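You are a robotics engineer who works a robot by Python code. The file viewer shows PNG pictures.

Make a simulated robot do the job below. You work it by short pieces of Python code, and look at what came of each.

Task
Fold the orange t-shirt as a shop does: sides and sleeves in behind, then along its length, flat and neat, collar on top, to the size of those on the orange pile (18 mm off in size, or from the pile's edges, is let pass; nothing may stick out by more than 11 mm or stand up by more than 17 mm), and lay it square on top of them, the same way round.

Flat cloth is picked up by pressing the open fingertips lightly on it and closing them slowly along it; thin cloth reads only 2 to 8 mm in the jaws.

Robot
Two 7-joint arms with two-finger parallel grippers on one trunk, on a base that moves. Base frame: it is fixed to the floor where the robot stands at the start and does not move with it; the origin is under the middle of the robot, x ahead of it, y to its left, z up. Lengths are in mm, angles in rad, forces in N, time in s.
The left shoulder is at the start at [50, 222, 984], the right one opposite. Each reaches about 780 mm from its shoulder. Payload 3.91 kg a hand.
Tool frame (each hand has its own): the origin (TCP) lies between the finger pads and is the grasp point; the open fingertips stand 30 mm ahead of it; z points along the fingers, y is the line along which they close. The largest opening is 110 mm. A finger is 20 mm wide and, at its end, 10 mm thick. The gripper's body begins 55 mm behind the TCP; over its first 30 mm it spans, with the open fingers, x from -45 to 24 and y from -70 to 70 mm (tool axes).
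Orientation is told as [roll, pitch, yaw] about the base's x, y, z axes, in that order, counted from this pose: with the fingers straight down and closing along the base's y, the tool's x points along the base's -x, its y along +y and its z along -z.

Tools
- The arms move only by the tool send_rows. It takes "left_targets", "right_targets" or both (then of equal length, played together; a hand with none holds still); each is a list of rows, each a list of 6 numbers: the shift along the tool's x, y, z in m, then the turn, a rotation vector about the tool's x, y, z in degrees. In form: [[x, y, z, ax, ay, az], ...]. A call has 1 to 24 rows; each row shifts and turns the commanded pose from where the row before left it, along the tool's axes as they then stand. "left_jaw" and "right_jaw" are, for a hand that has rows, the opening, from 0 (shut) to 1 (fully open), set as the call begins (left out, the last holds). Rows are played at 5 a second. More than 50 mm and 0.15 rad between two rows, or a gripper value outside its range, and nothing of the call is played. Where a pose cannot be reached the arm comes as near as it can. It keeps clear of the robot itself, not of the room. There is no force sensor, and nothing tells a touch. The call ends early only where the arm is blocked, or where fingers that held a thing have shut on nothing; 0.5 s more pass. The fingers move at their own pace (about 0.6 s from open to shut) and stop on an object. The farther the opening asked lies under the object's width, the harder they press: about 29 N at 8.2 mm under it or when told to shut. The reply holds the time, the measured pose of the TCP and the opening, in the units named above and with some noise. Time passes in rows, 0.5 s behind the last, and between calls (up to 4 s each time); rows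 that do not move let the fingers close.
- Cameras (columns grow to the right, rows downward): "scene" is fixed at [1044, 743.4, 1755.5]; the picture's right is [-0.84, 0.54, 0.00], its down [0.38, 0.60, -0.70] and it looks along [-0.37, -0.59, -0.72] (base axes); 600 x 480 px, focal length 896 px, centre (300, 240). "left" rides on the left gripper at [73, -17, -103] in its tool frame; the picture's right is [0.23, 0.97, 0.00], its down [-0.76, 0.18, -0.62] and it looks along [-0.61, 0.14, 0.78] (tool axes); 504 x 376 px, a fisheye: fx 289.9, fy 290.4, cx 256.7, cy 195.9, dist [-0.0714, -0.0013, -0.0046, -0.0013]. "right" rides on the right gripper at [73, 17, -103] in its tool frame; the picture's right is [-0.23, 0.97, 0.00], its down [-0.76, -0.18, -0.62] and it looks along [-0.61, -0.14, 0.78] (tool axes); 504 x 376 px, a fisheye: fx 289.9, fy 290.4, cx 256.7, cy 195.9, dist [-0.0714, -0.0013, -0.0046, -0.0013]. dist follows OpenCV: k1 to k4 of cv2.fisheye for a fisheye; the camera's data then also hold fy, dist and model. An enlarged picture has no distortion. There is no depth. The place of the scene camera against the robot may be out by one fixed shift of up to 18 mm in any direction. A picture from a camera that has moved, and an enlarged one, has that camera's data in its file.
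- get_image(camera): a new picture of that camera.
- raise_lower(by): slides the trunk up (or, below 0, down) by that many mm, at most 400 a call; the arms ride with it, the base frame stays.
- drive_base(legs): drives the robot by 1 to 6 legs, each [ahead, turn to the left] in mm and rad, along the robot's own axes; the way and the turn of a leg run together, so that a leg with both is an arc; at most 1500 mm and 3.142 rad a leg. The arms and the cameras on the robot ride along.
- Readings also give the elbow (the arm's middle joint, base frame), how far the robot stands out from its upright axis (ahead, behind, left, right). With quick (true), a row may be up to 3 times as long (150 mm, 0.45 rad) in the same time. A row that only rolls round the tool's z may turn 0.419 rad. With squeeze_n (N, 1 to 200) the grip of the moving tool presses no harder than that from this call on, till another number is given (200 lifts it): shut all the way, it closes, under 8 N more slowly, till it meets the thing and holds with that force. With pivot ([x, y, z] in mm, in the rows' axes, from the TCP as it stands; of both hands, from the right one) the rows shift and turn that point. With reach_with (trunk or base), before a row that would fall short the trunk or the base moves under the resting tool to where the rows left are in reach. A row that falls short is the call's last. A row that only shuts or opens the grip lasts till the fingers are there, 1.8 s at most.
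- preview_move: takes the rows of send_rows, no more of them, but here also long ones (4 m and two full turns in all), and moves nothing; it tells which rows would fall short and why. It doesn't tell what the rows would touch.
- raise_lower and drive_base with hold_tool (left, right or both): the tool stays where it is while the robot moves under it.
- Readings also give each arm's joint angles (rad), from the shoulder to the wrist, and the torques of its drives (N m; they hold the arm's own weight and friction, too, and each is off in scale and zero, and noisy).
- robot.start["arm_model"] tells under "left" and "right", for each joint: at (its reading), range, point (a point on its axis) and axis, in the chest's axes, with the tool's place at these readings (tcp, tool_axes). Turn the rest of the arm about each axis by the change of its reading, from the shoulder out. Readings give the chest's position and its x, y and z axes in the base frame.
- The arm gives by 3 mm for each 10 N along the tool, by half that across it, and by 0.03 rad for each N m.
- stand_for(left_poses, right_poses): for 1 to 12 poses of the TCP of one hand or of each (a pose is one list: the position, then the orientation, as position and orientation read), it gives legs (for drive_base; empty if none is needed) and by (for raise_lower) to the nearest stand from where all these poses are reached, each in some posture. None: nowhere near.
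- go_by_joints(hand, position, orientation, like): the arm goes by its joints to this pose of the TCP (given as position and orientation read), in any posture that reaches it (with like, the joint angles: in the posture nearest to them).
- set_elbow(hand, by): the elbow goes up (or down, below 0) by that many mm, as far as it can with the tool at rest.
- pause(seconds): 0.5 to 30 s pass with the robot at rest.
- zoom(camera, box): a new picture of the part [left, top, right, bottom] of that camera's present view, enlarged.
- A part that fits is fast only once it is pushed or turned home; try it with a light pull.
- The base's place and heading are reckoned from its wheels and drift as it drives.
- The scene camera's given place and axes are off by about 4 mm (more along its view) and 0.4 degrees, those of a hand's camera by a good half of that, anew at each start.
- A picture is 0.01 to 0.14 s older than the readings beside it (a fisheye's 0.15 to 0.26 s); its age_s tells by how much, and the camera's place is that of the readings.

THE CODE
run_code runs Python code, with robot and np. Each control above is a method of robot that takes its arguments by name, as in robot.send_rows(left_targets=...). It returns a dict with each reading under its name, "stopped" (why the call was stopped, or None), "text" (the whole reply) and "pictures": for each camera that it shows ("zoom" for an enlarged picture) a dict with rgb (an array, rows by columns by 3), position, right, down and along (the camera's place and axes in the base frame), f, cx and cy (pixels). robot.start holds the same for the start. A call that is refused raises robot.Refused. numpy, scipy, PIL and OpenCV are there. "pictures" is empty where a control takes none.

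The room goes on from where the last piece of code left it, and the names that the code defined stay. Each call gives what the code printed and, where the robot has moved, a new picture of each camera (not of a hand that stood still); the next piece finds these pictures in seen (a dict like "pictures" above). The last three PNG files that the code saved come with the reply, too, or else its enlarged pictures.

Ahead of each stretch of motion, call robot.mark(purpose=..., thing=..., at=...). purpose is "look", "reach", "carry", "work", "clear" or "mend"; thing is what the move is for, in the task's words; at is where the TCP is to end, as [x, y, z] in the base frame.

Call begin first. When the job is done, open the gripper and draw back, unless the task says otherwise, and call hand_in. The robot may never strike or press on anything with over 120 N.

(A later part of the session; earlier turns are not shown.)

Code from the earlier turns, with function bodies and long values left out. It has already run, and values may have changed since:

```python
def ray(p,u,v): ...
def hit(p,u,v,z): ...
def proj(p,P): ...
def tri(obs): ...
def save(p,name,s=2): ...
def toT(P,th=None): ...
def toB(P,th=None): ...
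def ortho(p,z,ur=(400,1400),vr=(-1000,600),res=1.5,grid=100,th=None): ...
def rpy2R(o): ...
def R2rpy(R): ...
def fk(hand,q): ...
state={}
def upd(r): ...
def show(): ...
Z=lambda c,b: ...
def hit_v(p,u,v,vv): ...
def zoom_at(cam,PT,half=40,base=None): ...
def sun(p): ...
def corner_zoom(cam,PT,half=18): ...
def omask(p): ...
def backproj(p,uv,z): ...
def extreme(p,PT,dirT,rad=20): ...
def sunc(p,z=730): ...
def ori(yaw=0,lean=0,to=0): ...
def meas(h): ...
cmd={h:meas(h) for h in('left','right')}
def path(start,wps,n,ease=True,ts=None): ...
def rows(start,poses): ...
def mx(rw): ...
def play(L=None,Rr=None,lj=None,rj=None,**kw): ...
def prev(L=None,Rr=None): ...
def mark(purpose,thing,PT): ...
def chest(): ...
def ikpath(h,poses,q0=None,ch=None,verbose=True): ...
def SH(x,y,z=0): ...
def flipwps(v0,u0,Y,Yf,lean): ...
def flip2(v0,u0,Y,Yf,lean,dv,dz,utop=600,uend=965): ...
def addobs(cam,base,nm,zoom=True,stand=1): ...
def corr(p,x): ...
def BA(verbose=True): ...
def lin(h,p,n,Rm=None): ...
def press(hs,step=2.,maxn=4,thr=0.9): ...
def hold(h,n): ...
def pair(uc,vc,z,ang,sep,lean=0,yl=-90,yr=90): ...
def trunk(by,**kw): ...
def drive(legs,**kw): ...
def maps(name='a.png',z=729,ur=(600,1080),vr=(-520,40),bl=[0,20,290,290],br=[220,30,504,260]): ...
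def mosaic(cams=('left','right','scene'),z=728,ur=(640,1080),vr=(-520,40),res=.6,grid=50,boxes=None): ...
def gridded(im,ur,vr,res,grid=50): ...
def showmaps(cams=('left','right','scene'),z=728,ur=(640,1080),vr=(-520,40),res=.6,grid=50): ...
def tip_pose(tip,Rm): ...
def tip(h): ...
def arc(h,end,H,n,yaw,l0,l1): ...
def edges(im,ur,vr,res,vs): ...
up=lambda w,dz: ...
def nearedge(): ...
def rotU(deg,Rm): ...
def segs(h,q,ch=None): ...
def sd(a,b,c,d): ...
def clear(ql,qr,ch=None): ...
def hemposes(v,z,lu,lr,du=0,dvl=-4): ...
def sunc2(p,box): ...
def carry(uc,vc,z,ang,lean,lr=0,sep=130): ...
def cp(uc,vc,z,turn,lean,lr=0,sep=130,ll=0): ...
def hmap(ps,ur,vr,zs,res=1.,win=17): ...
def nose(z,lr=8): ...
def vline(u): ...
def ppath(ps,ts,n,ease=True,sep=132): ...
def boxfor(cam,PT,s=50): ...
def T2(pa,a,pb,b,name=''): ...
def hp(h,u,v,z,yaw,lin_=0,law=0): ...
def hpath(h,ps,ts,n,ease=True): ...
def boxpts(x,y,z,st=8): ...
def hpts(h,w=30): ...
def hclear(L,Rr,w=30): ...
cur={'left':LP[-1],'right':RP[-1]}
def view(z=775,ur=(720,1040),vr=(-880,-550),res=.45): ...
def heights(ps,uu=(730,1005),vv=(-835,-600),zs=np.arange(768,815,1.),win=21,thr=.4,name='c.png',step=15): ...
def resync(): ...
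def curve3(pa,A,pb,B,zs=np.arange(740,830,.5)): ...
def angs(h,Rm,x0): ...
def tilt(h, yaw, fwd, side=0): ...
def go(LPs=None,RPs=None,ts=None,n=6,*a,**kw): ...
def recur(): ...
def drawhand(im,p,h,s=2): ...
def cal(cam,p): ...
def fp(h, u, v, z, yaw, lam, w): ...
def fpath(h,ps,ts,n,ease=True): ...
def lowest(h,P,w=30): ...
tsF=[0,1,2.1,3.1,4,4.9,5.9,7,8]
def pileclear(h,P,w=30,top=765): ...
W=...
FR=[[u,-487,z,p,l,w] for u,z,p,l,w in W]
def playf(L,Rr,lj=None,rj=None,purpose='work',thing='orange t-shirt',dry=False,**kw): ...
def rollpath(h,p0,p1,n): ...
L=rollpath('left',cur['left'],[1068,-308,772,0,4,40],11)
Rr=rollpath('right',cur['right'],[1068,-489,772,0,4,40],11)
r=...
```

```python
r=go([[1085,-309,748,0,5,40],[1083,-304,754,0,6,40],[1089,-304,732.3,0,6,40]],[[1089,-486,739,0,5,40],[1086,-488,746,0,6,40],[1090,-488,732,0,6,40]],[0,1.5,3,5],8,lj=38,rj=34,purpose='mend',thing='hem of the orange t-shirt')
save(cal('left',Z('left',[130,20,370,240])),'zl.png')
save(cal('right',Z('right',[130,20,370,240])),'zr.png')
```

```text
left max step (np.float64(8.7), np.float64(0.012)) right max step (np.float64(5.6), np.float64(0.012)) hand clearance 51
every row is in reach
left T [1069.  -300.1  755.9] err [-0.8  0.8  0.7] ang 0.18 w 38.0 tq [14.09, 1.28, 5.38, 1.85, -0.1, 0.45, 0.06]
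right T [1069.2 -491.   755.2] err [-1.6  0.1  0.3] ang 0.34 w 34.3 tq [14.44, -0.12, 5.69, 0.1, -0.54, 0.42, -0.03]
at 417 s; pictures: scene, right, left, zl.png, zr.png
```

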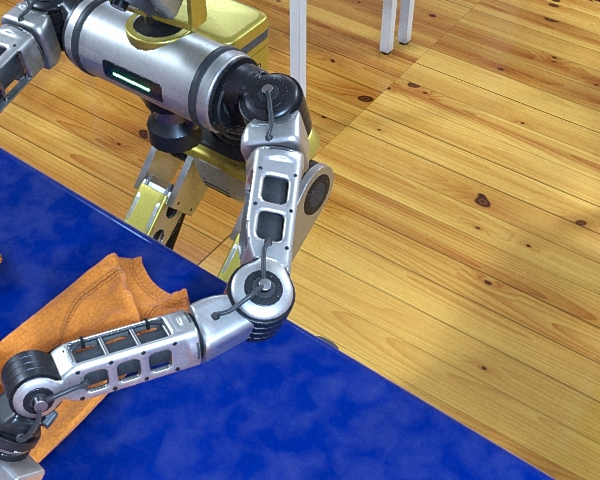

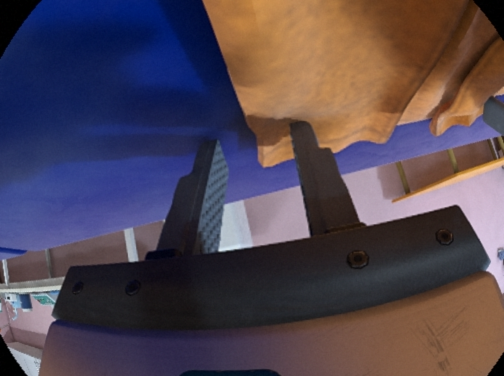

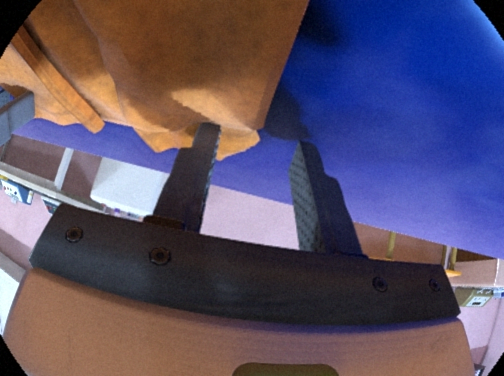

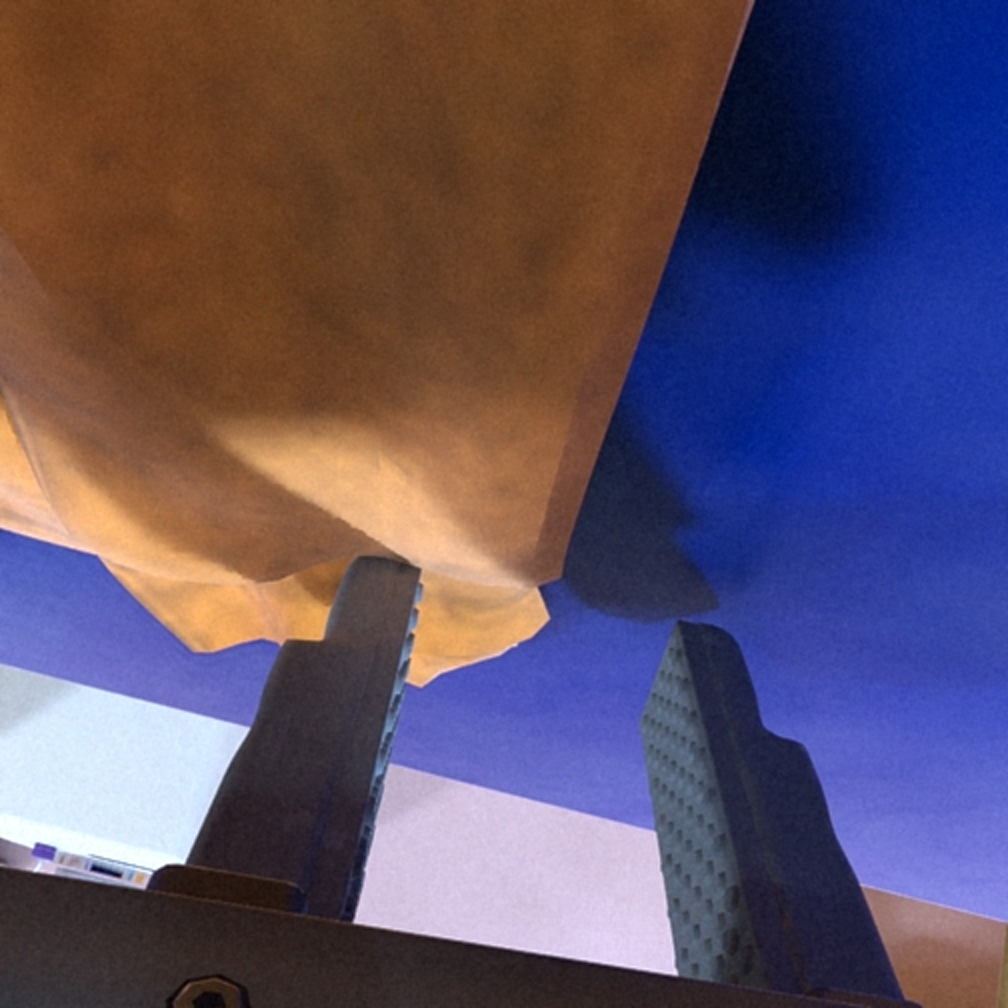

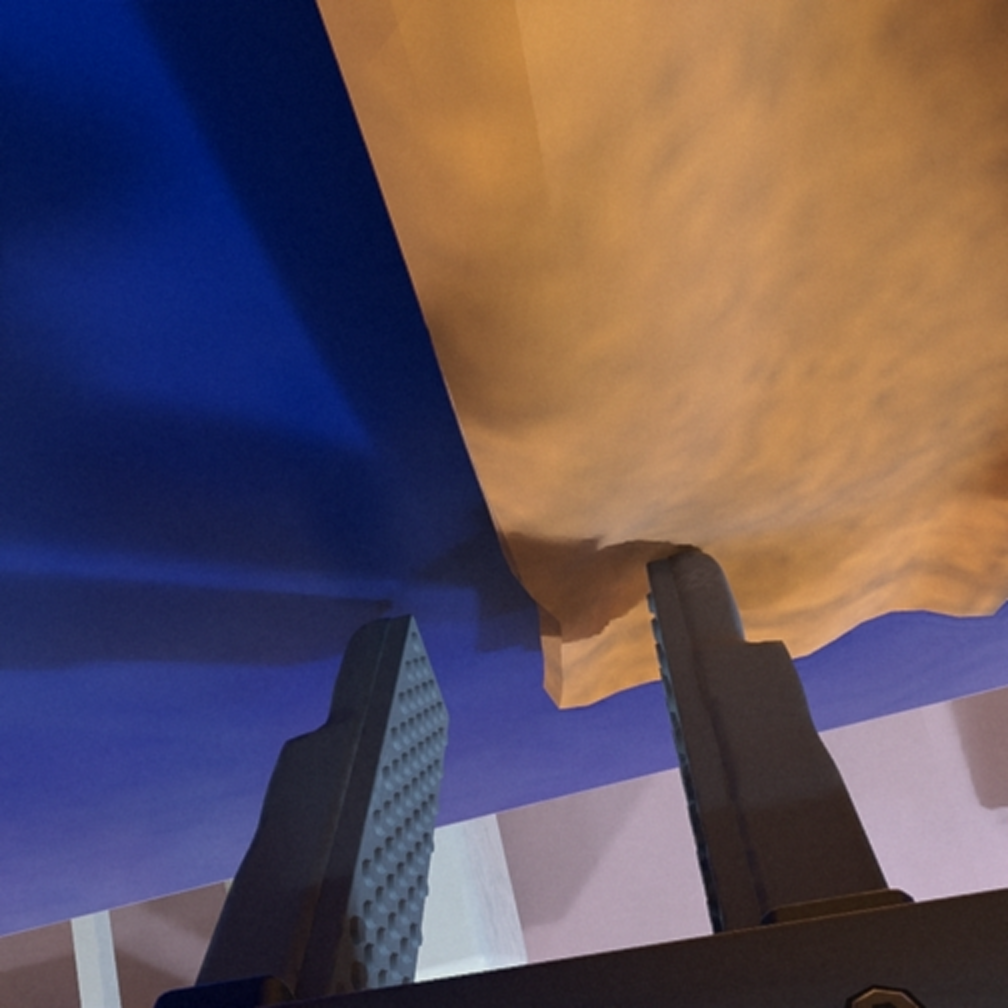

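```python
r=go([[1089,-319,731.8,0,6,40],[1089,-319,731.8,0,6,40]],[[1090,-475,731.3,0,6,40],[1090,-475,731.3,0,6,40]],[0,5,8],8,lj=0,rj=0,purpose='work',thing='hem of the orange t-shirt',ease=False,squeeze_n=7)
save(cal('left',Z('left',[130,20,370,240])),'zl.png')
save(cal('right',Z('right',[130,20,370,240])),'zr.png')
```

```text
left max step (np.float64(4.7), np.float64(0.0)) right max step (np.float64(4.1), np.float64(0.0)) hand clearance 35
every row is in reach
left T [1069.  -315.8  756.3] err [-0.8  0.1  1.6] ang 0.3 w 0.0 tq [13.66, 1.52, 4.61, 1.82, -0.1, 0.03, -0.02]
right T [1069.2 -478.4  754.7] err [-1.6 -0.3  0.5] ang 0.4 w 2.3 tq [13.11, -0.59, 4.54, 0.46, -0.41, 0.29, -0.01]
at 420 s; pictures: scene, right, left, zl.png, zr.png
```

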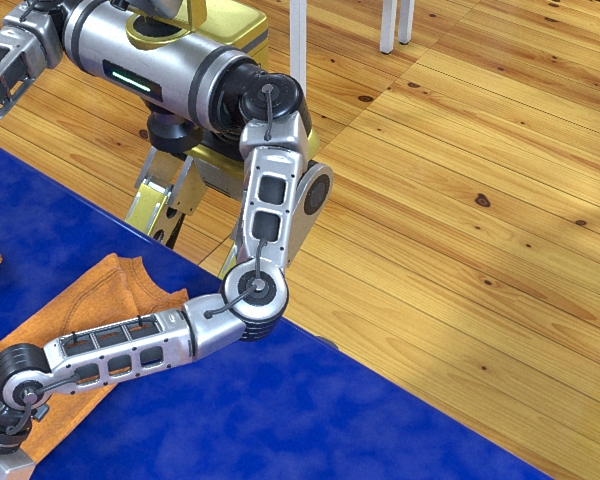

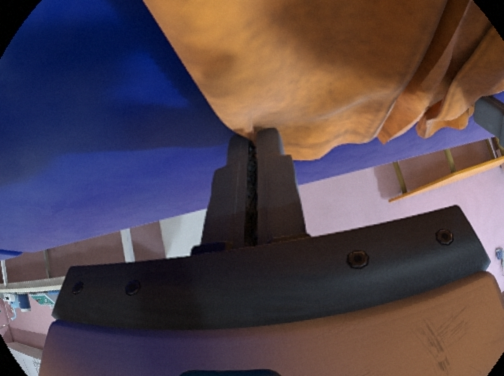

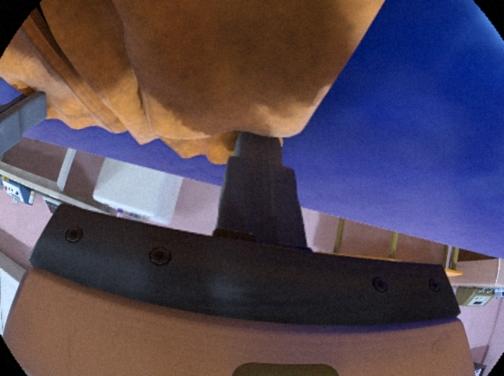

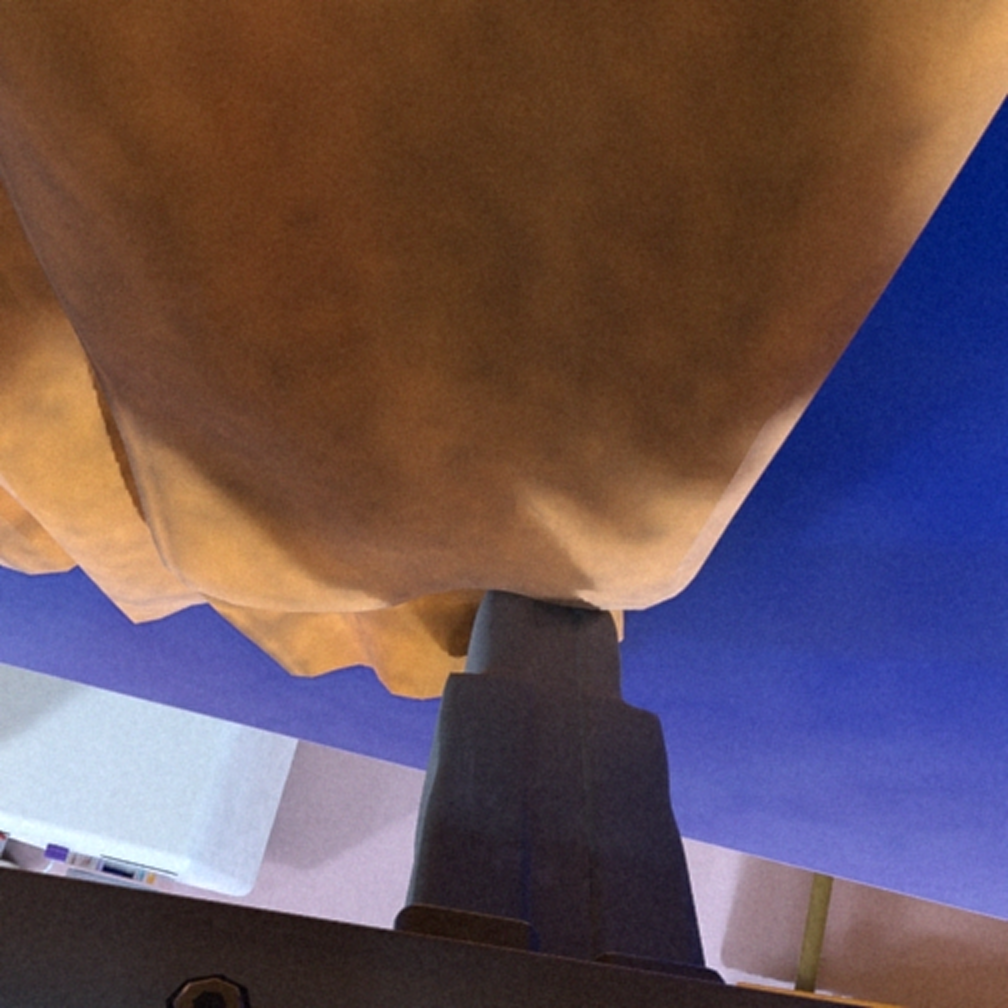

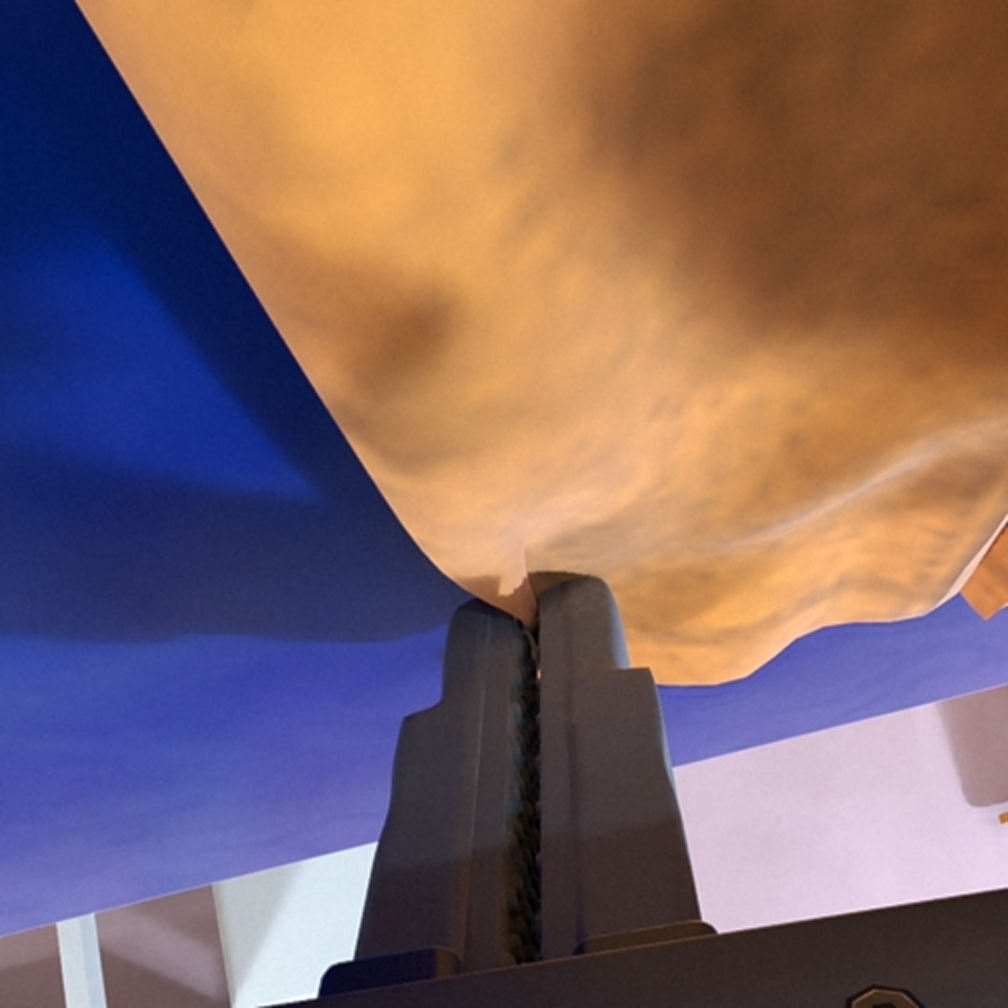

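```python
for h,v in(('left',-322),('right',-473)):
    for u in (1090,1075,1060):
        out=[]
        for w in range(10,42,3):
            o=ikpath(h,[hp(h,u,v,731,0,8,w)],verbose=False)[0]
            out.append((w,round(o[1]),round(o[0][3],2)))
        print(h,u,[x for x in out if x[1]<1][:3])
print(chest()[0],state['stands out'])
view(733,(960,1160),(-540,-260),.35)
```

```text
left 1090 [(19, 0, np.float64(0.47)), (22, 0, np.float64(0.64)), (25, 0, np.float64(0.76))]
left 1075 [(13, 0, np.float64(0.27)), (16, 0, np.float64(0.54)), (19, 0, np.float64(0.7))]
left 1060 [(10, 0, np.float64(0.4)), (13, 0, np.float64(0.61)), (16, 0, np.float64(0.75))]
right 1090 [(34, 0, np.float64(0.43)), (37, 0, np.float64(0.57)), (40, 0, np.float64(0.68))]
right 1075 [(28, 0, np.float64(0.34)), (31, 0, np.float64(0.53)), (34, 0, np.float64(0.65))]
right 1060 [(25, 0, np.float64(0.46)), (28, 0, np.float64(0.61)), (31, 0, np.float64(0.72))]
[ 396.92709456 -546.59729382  953.8       ] [700.0, 290.0, 440.0, 290.0]
at 420 s; pictures: c.png
```

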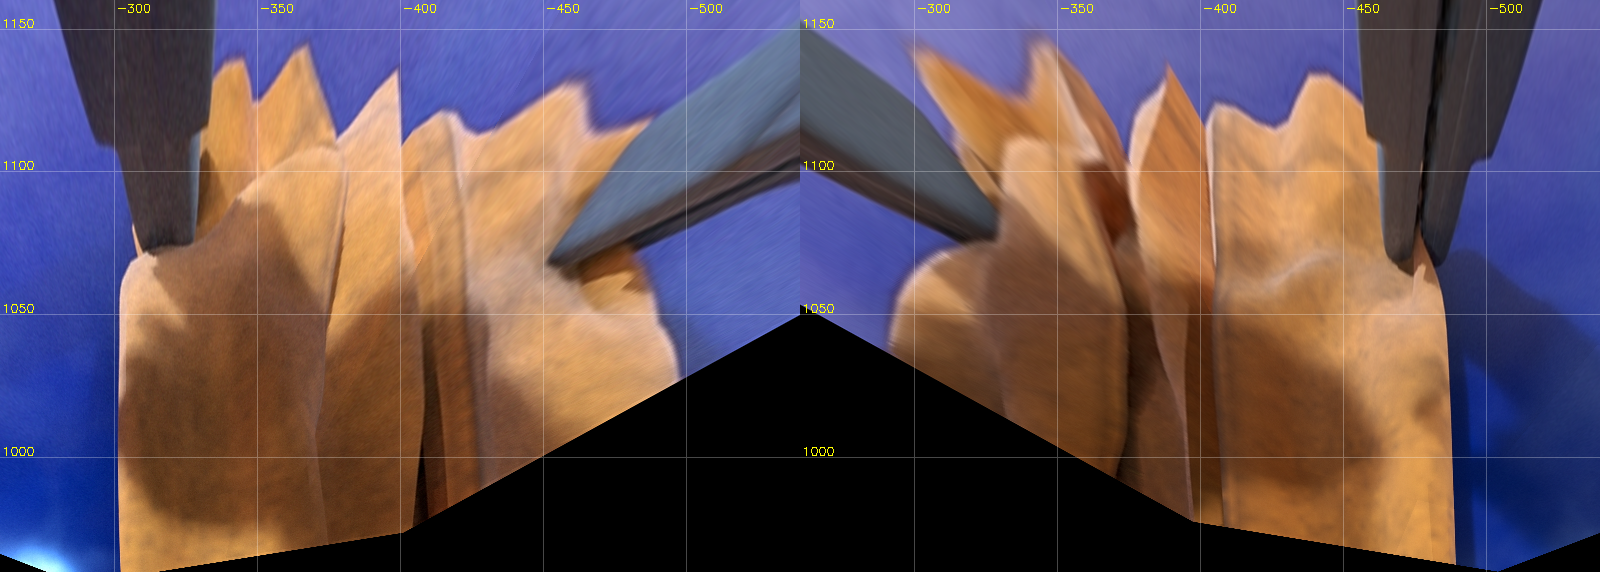

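```python
r=go([[1089,-305,732,0,6,40]],[[1090,-489,731.5,0,6,40]],None,3,lj=0,rj=0,purpose='mend',thing='hem of the orange t-shirt')
r=go([[1087,-305,742,0,6,40],[1070,-305,765,0,6,28],[1054,-305,762,0,7,13]],[[1089,-490,738,0,6,40],[1078,-492,760,0,6,34],[1064,-490,762,0,7,28]],None,8,lj=20,rj=20,purpose='mend',thing='hem of the orange t-shirt')
view(733,(960,1160),(-540,-260),.35)
```

```text
left max step (np.float64(6.1), np.float64(0.0)) right max step (np.float64(6.1), np.float64(0.0)) hand clearance 42
every row is in reach
left T [1069.3 -302.   755.6] err [-0.6 -0.2  0.7] ang 0.19 w 0.0 tq [14.02, 1.83, 5.3, 1.36, -0.14, 0.16, -0.01]
right T [1068.6 -491.8  754.8] err [-2.2  0.3  0.4] ang 0.29 w 2.3 tq [14.68, -0.65, 5.6, -0.37, -0.49, 0.18, -0.11]
left max step (np.float64(15.4), np.float64(0.133)) right max step (np.float64(12.9), np.float64(0.065)) hand clearance 63
every row is in reach
left T [1046.1 -300.9  791.4] err [-1.2  0.4  0.4] ang 0.42 w 20.1 tq [17.45, 0.2, 3.67, 2.21, 0.07, 0.17, -0.04]
right T [1047.9 -493.4  788.4] err [-2.1  0.2  0.1] ang 0.19 w 20.5 tq [14.65, -0.23, 5.18, 0.13, -0.41, 0.51, -0.02]
at 423 s; pictures: scene, right, left, c.png
```

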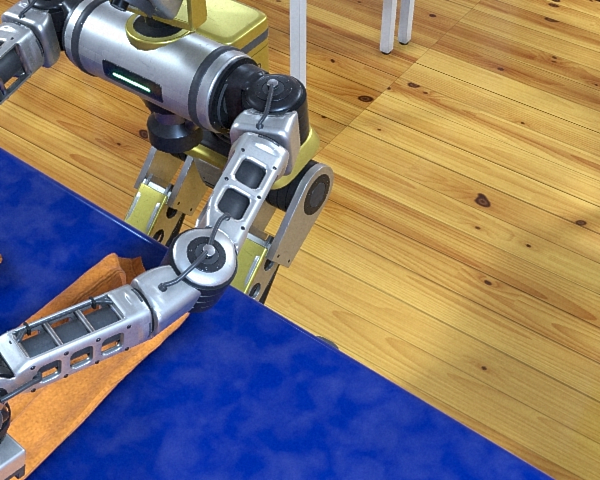

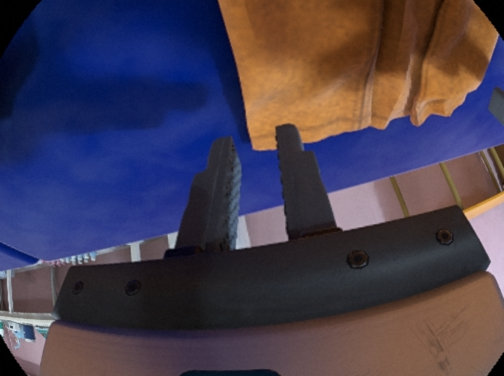

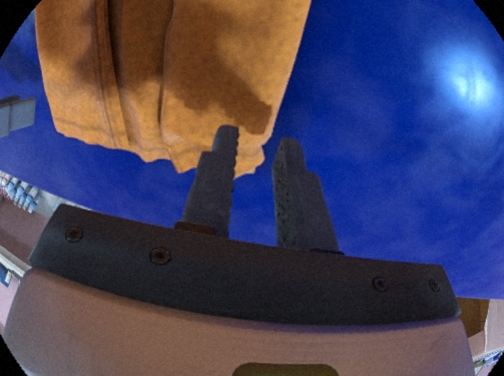

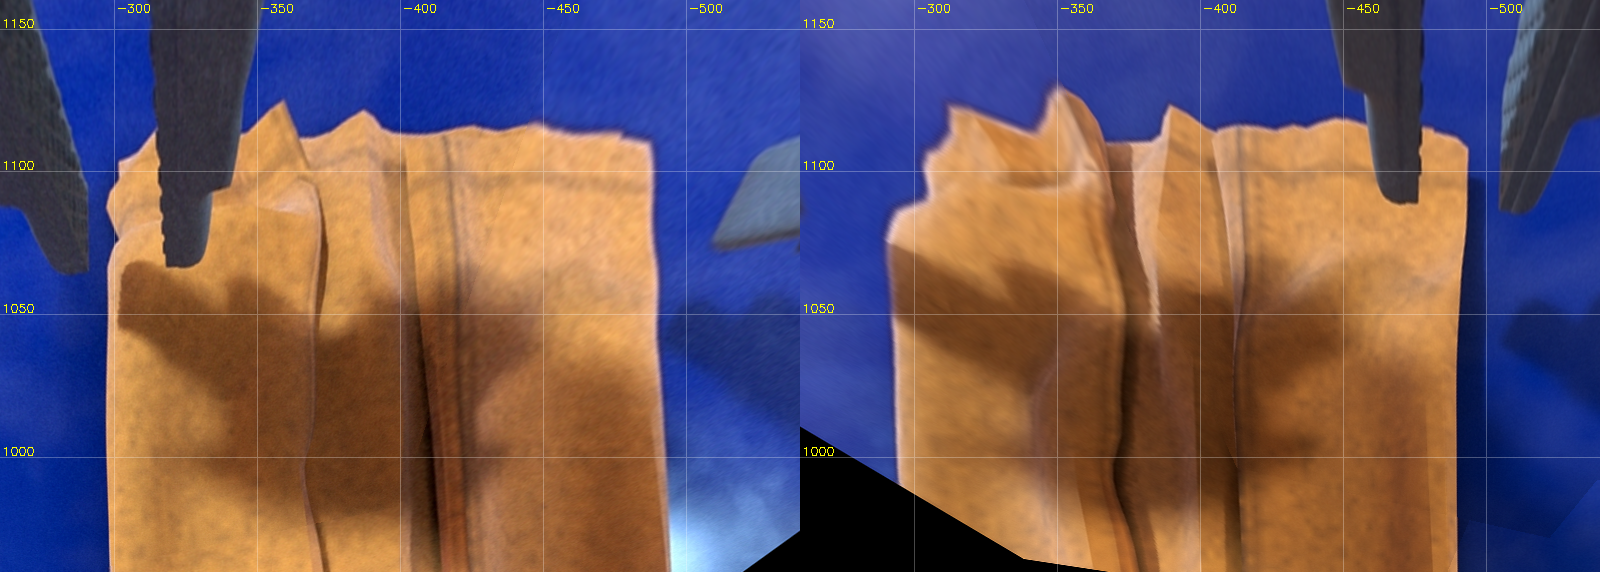

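```python
r=go([[1055,-308,744,0,7,13],[1056,-309,730.5,0,7,13],[1056,-315,729.6,0,7,13]],[[1064,-479,745,0,7,28],[1065,-478,732.5,0,7,28],[1065,-472,731.6,0,7,28]],None,7,lj=38,rj=38,purpose='reach',thing='hem of the orange t-shirt')
if r and not r['stopped']:
    r=play(hold('left',4),hold('right',4),lj=0,rj=0,squeeze_n=7)
save(cal('left',Z('left',[130,20,370,240])),'zl.png')
save(cal('right',Z('right',[130,20,370,240])),'zr.png')
```

```text
left max step (np.float64(8.8), np.float64(0.0)) right max step (np.float64(8.9), np.float64(0.0)) hand clearance 39
every row is in reach
left T [1049.1 -311.1  758.4] err [-0.2  0.3 -0.2] ang 0.39 w 38.0 tq [17.51, 0.3, 3.94, 2.5, 0.21, 0.24, -0.06]
right T [1049.6 -475.3  757.7] err [-1.4  0.3 -0.2] ang 0.19 w 38.3 tq [14.89, -0.34, 3.9, 0.79, -0.41, 0.34, 0.0]
left T [1048.3 -310.7  758.9] err [-1.   0.7  0.3] ang 0.42 w 4.6 tq [16.0, 0.65, 3.94, 2.49, 0.16, 0.14, 0.02]
right T [1049.4 -475.8  758.2] err [-1.6 -0.1  0.3] ang 0.25 w 3.3 tq [14.54, -1.12, 4.25, 0.62, -0.29, 0.47, 0.0]
at 428 s; pictures: scene, right, left, zl.png, zr.png
```

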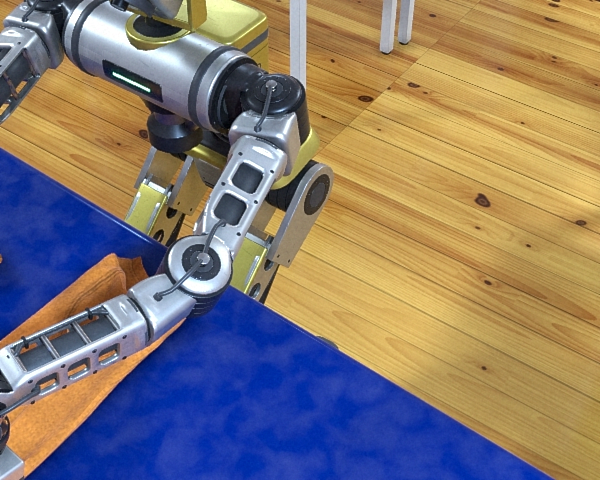

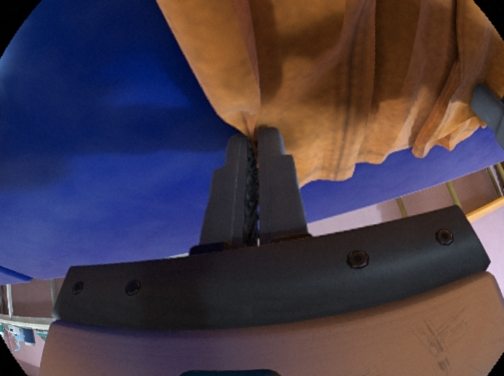

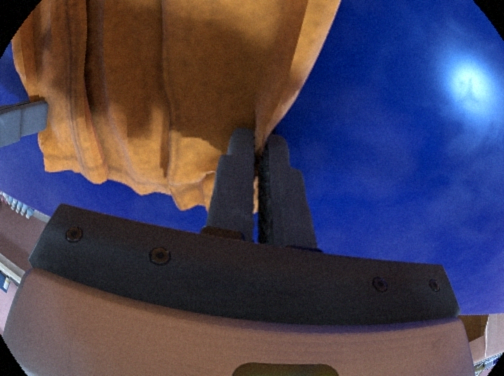

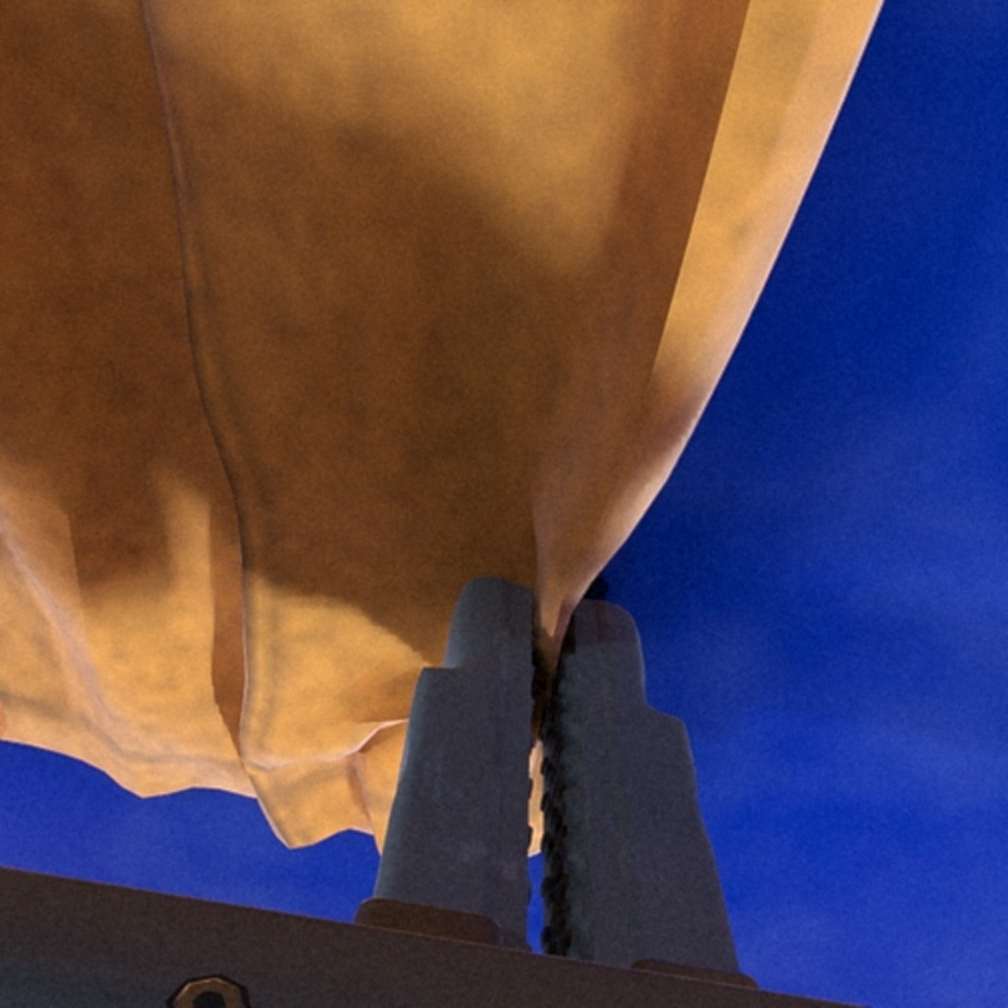

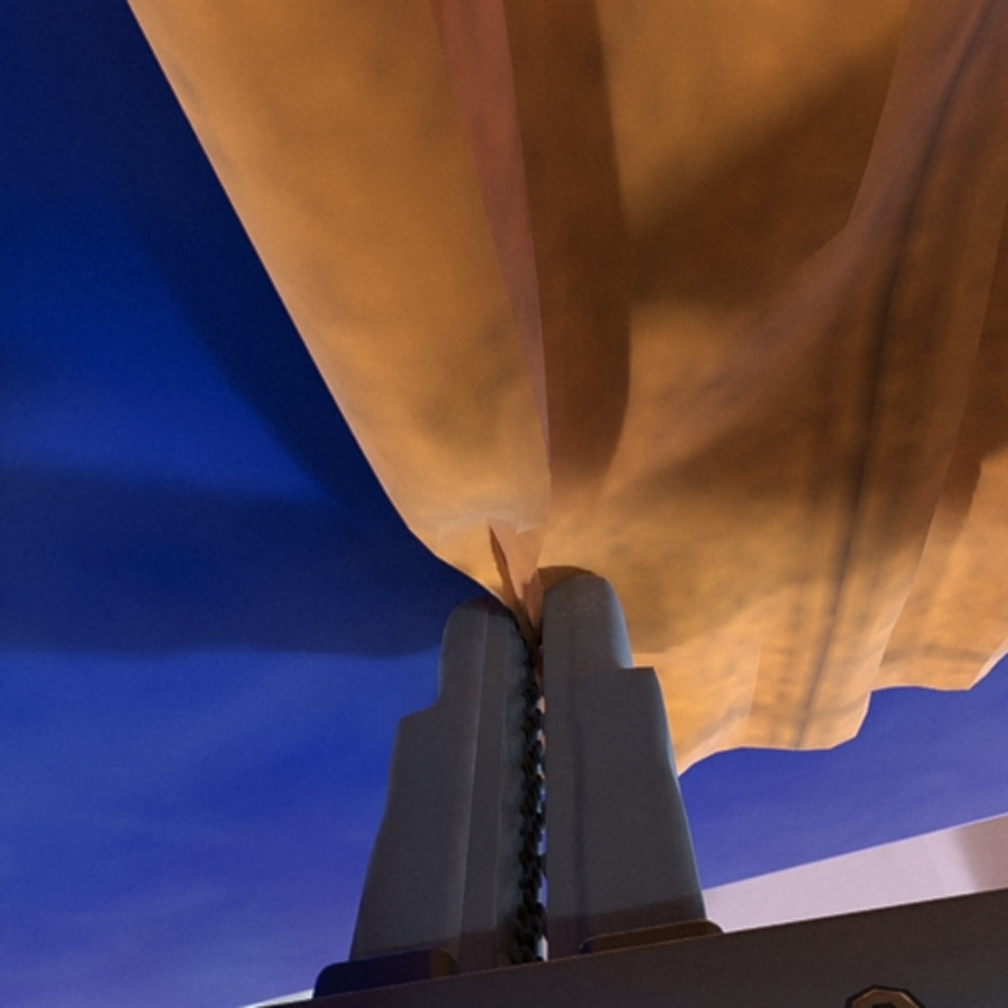

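```python
WL=[(1056,-315,729.6,0,7,13),(1024,-314,766,18,15,14),(980,-313,812,52,34,15),(931,-312.5,858,80,49,16),(886,-312.5,882,90,54,17),(838,-313,866,100,51,18),(786,-314,822,125,41,19),(738,-315,782,160,31,20),(715,-316,750,178,26,20)]
WR=[(1065,-472,731.6,0,7,28),(1031,-475,768,18,15,28),(985,-477,814,52,32,28),(933,-478.5,860,80,45,28),(886,-478.5,884,90,50,28),(836,-479,868,100,47,28),(782,-480,824,125,38,28),(733,-481,784,160,29,29),(709,-482,752,178,25,30)]
FL=[[u,v,z,-p,l,w] for u,v,z,p,l,w in WL];FR=[list(x) for x in WR]
L=fpath('left',FL[:5],[0,1,2.3,3.3,4],18);Rr=fpath('right',FR[:5],[0,1,2.3,3.3,4],18)
L2=fpath('left',FL[4:],[0,.7,1.7,2.9,3.8],16);R2=fpath('right',FR[4:],[0,.7,1.7,2.9,3.8],16)
print(pileclear('right',Rr+R2),mx(rows(L[-1],L2)),mx(rows(Rr[-1],R2)),min(lowest('left',L2)),min(lowest('right',R2)))
ol=ikpath('left',L+L2,verbose=False);orr=ikpath('right',Rr+R2,verbose=False);print(max(o[1] for o in ol),max(o[1] for o in orr),ol[-1][0].round(2),orr[-1][0].round(2))
playf(L,Rr,0,0,dry=True)
```

```text
[58, 56, 54, 53, 52, 52, 51, 51, 42, 37, 35, 34, 35, 38, 41, 44, 47, 49, 47, 44, 40, 36, 30, 24, 20, 19, 20, 23, 29, 34, 33, 33, 33, 33] (np.float64(18.2), np.float64(0.169)) (np.float64(18.2), np.float64(0.168)) 782 777
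0.0024866988194593856 0.003225587320981393 [ 0.99  1.13 -0.93  1.94  1.97 -1.71 -2.4 ] [ 1.13  0.28 -1.13  1.69  1.79 -1.61 -1.83]
left max step (np.float64(16.2), np.float64(0.167)) lowest 801 right max step (np.float64(16.2), np.float64(0.16)) lowest 789 hand clearance 42
every row is in reach
at 428 s; pictures: scene
```

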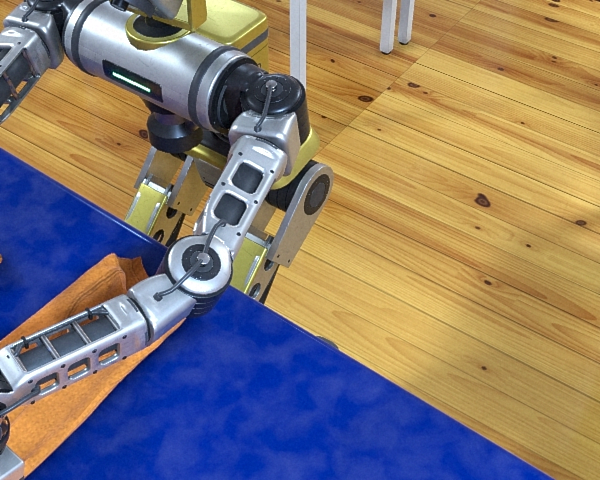

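```python
L=fpath('left',FL[:5],[0,1,2.3,3.3,4],15);Rr=fpath('right',FR[:5],[0,1,2.3,3.3,4],15)
r=playf(L,Rr,0,0,purpose='work',thing='hem half of the orange t-shirt',quick=True,squeeze_n=18)
save(Z('scene',[0,130,260,420]),'s.png',2)
```

```text
left max step (np.float64(19.3), np.float64(0.201)) lowest 802 right max step (np.float64(19.3), np.float64(0.192)) lowest 790 hand clearance 44
every row is in reach
left T [ 885.3 -283.5  891.1] err [-0.7  0.6 -0.7] ang 0.38 w 4.0 tq [13.22, 3.28, 4.8, 2.86, 0.96, 0.21, -0.05]
right T [ 884.  -507.6  889.7] err [-2.   0.2 -0.5] ang 0.29 w 3.0 tq [12.46, -0.33, 7.7, 1.84, 0.81, 0.76, -0.03]
at 432 s; pictures: scene, right, left, s.png
```

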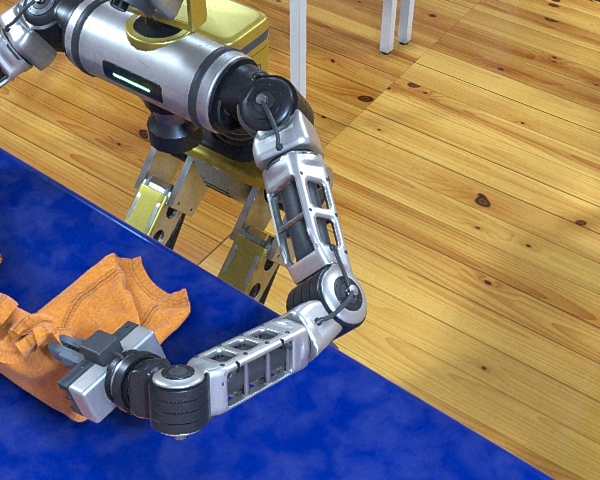

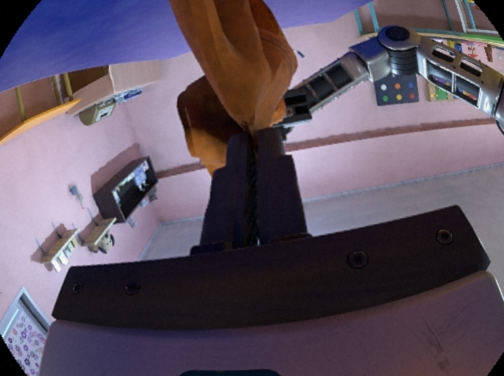

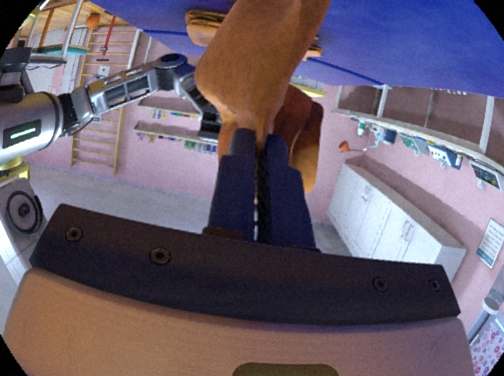

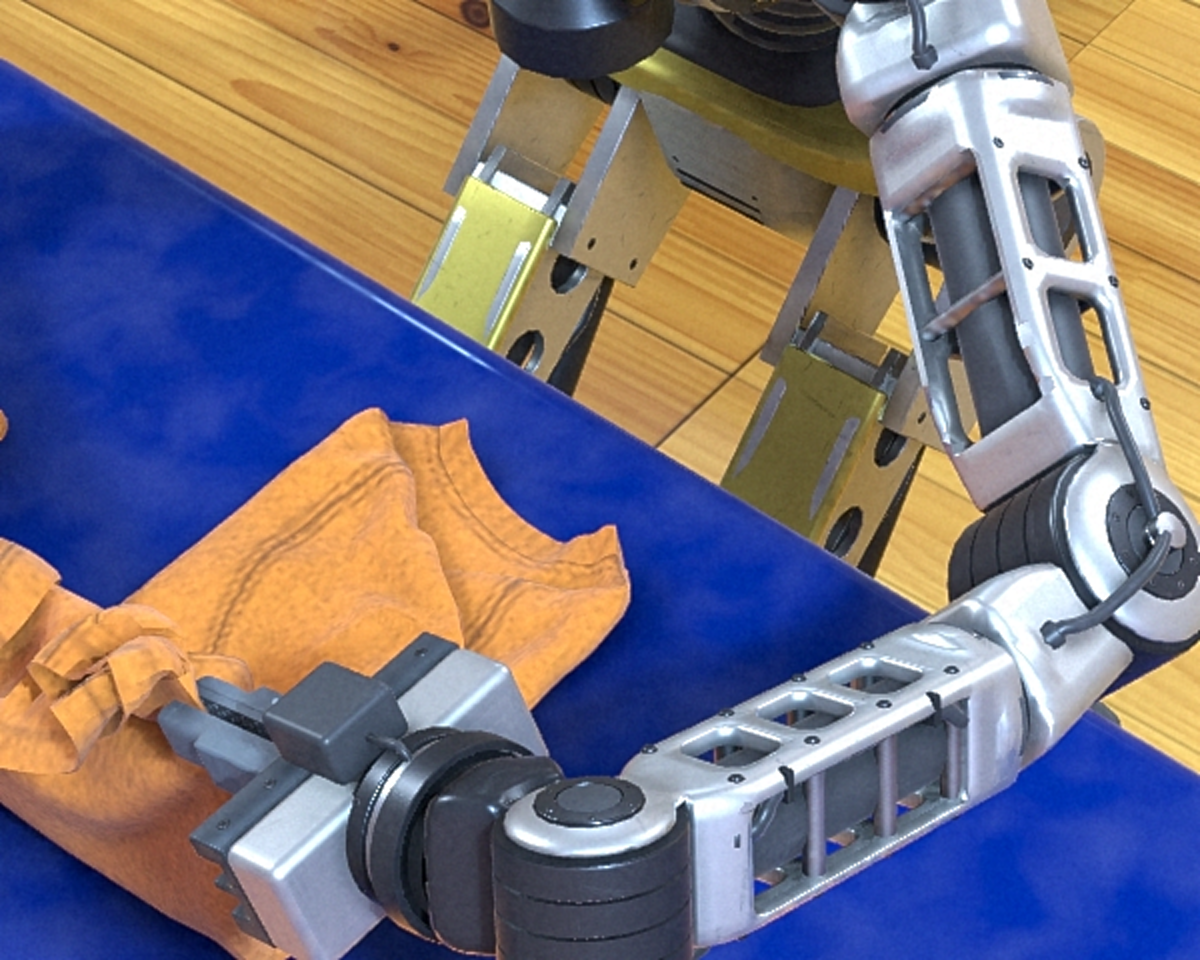

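```python
save(Z('scene',[0,275,110,400]),'s.png',2)
save(cal('left',Z('left',[130,0,380,240])),'zl.png')
save(cal('right',Z('right',[120,0,370,240])),'zr.png')
```

```text
at 432 s; pictures: s.png, zl.png, zr.png
```

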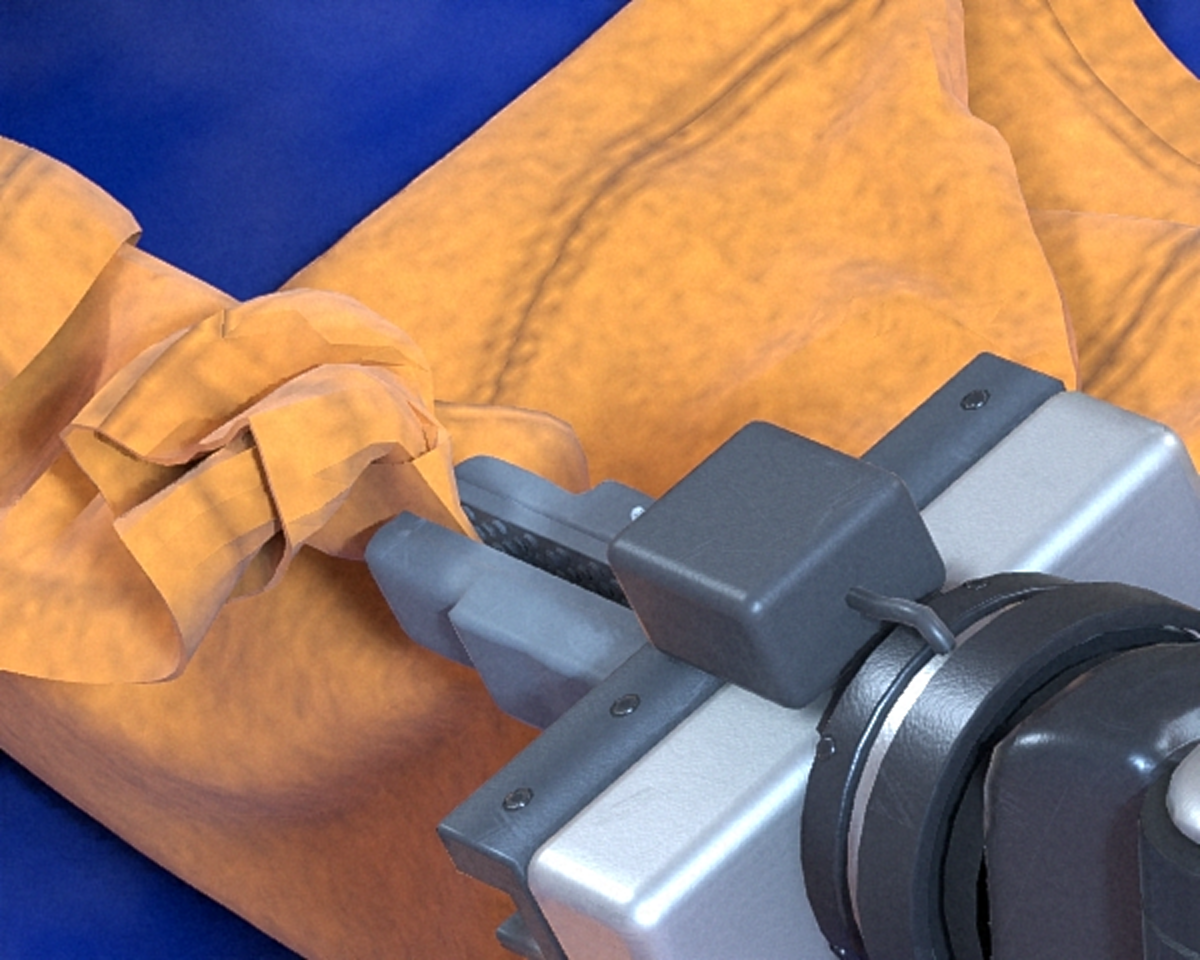

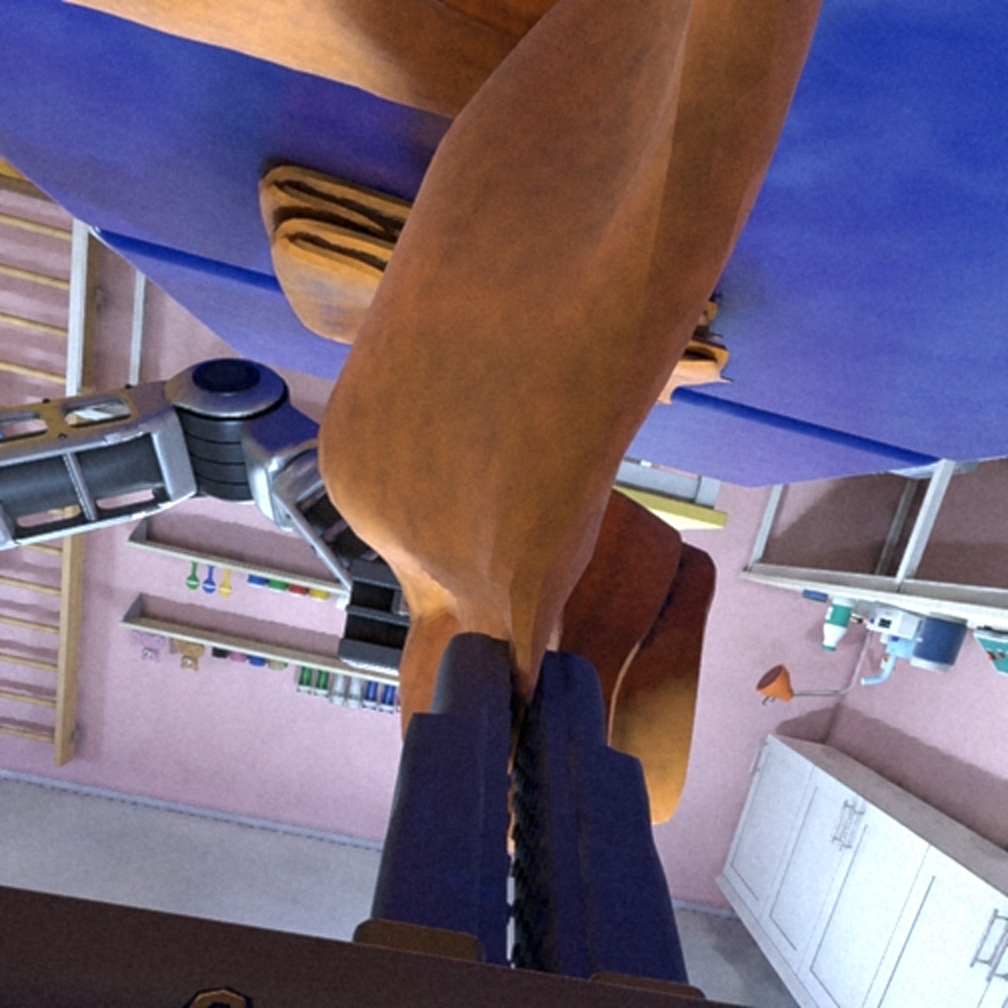

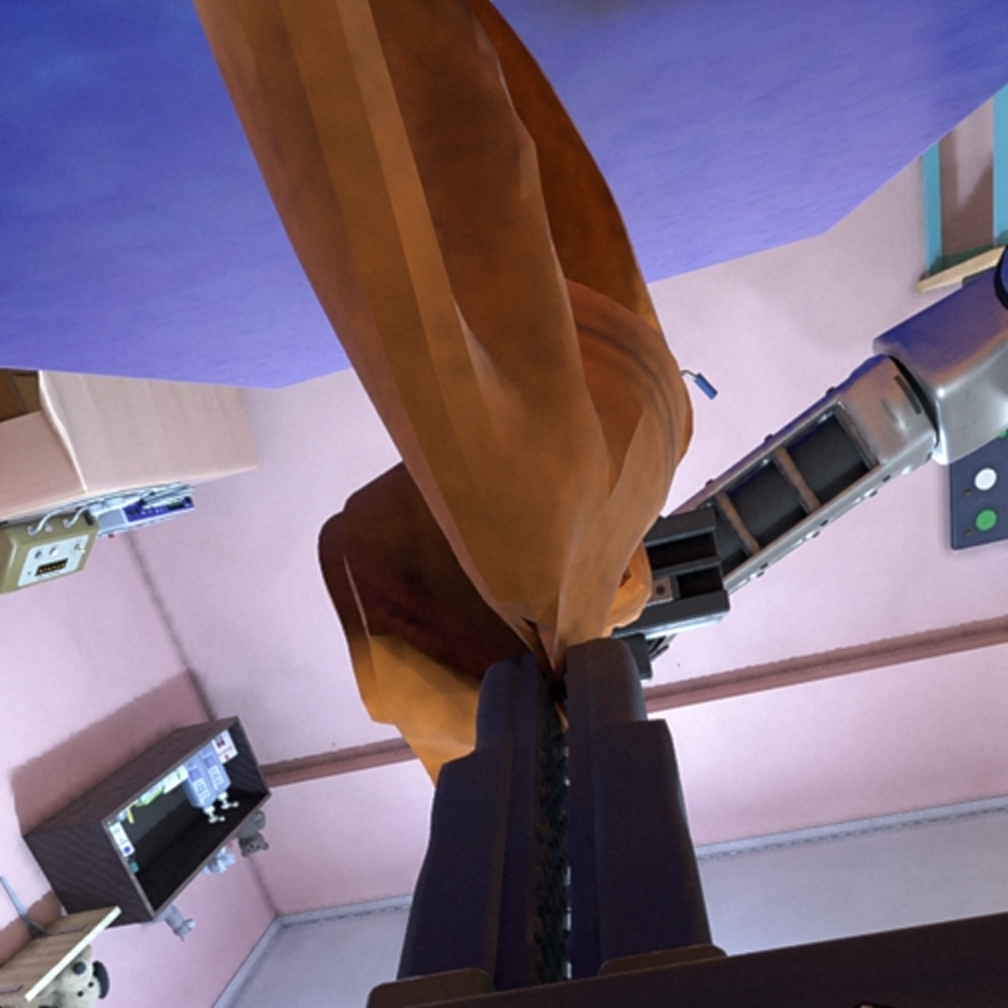

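```python
FL[5][5]=16;FL[6][5]=15;FL[7][5]=14;FL[8][5]=13
FR[6][5]=27;FR[7][5]=26;FR[8][5]=25;FR[5][2]+=3;FR[6][2]+=4;FL[5][2]+=3;FL[6][2]+=4
L2=fpath('left',FL[4:],[0,.7,1.7,2.9,3.8],13);R2=fpath('right',FR[4:],[0,.7,1.7,2.9,3.8],13)
print(pileclear('right',R2))
r=playf(L2,R2,0,0,purpose='work',thing='hem half of the orange t-shirt',quick=True)
cur['left'][3:]=[-178,26,-13];cur['right'][3:]=[178,25,-25];recur();print(cur)
ms=showmaps(('left','right','scene'),745,(600,940),(-540,-260),.4,50)
```

```text
[48, 44, 40, 34, 29, 25, 26, 29, 34, 36, 34, 34, 34]
left max step (np.float64(22.3), np.float64(0.208)) lowest 788 right max step (np.float64(22.1), np.float64(0.207)) lowest 782 hand clearance 106
every row is in reach
left T [ 721.6 -302.1  775.5] err [-0.1  0.9 -0.7] ang 0.2 w 3.6 tq [8.64, 5.26, 5.36, 2.14, 0.46, 0.05, 0.06]
right T [ 719.7 -493.7  775.9] err [-2.   0.2 -0.6] ang 0.17 w 3.0 tq [11.07, -1.57, 7.82, 1.54, 0.68, 0.41, 0.01]
{'left': [715.0, -316.0, 750.0000000000001, -184.33227144809905, 25.733883470071756, -14.451811413340858], 'right': [708.9999999999999, -482.0, 752.0000000000001, 189.39957411088807, 23.352662104700773, -27.390122325167678]}
at 435 s; pictures: scene, right, left, m_left.png, m_right.png, m_scene.png
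```

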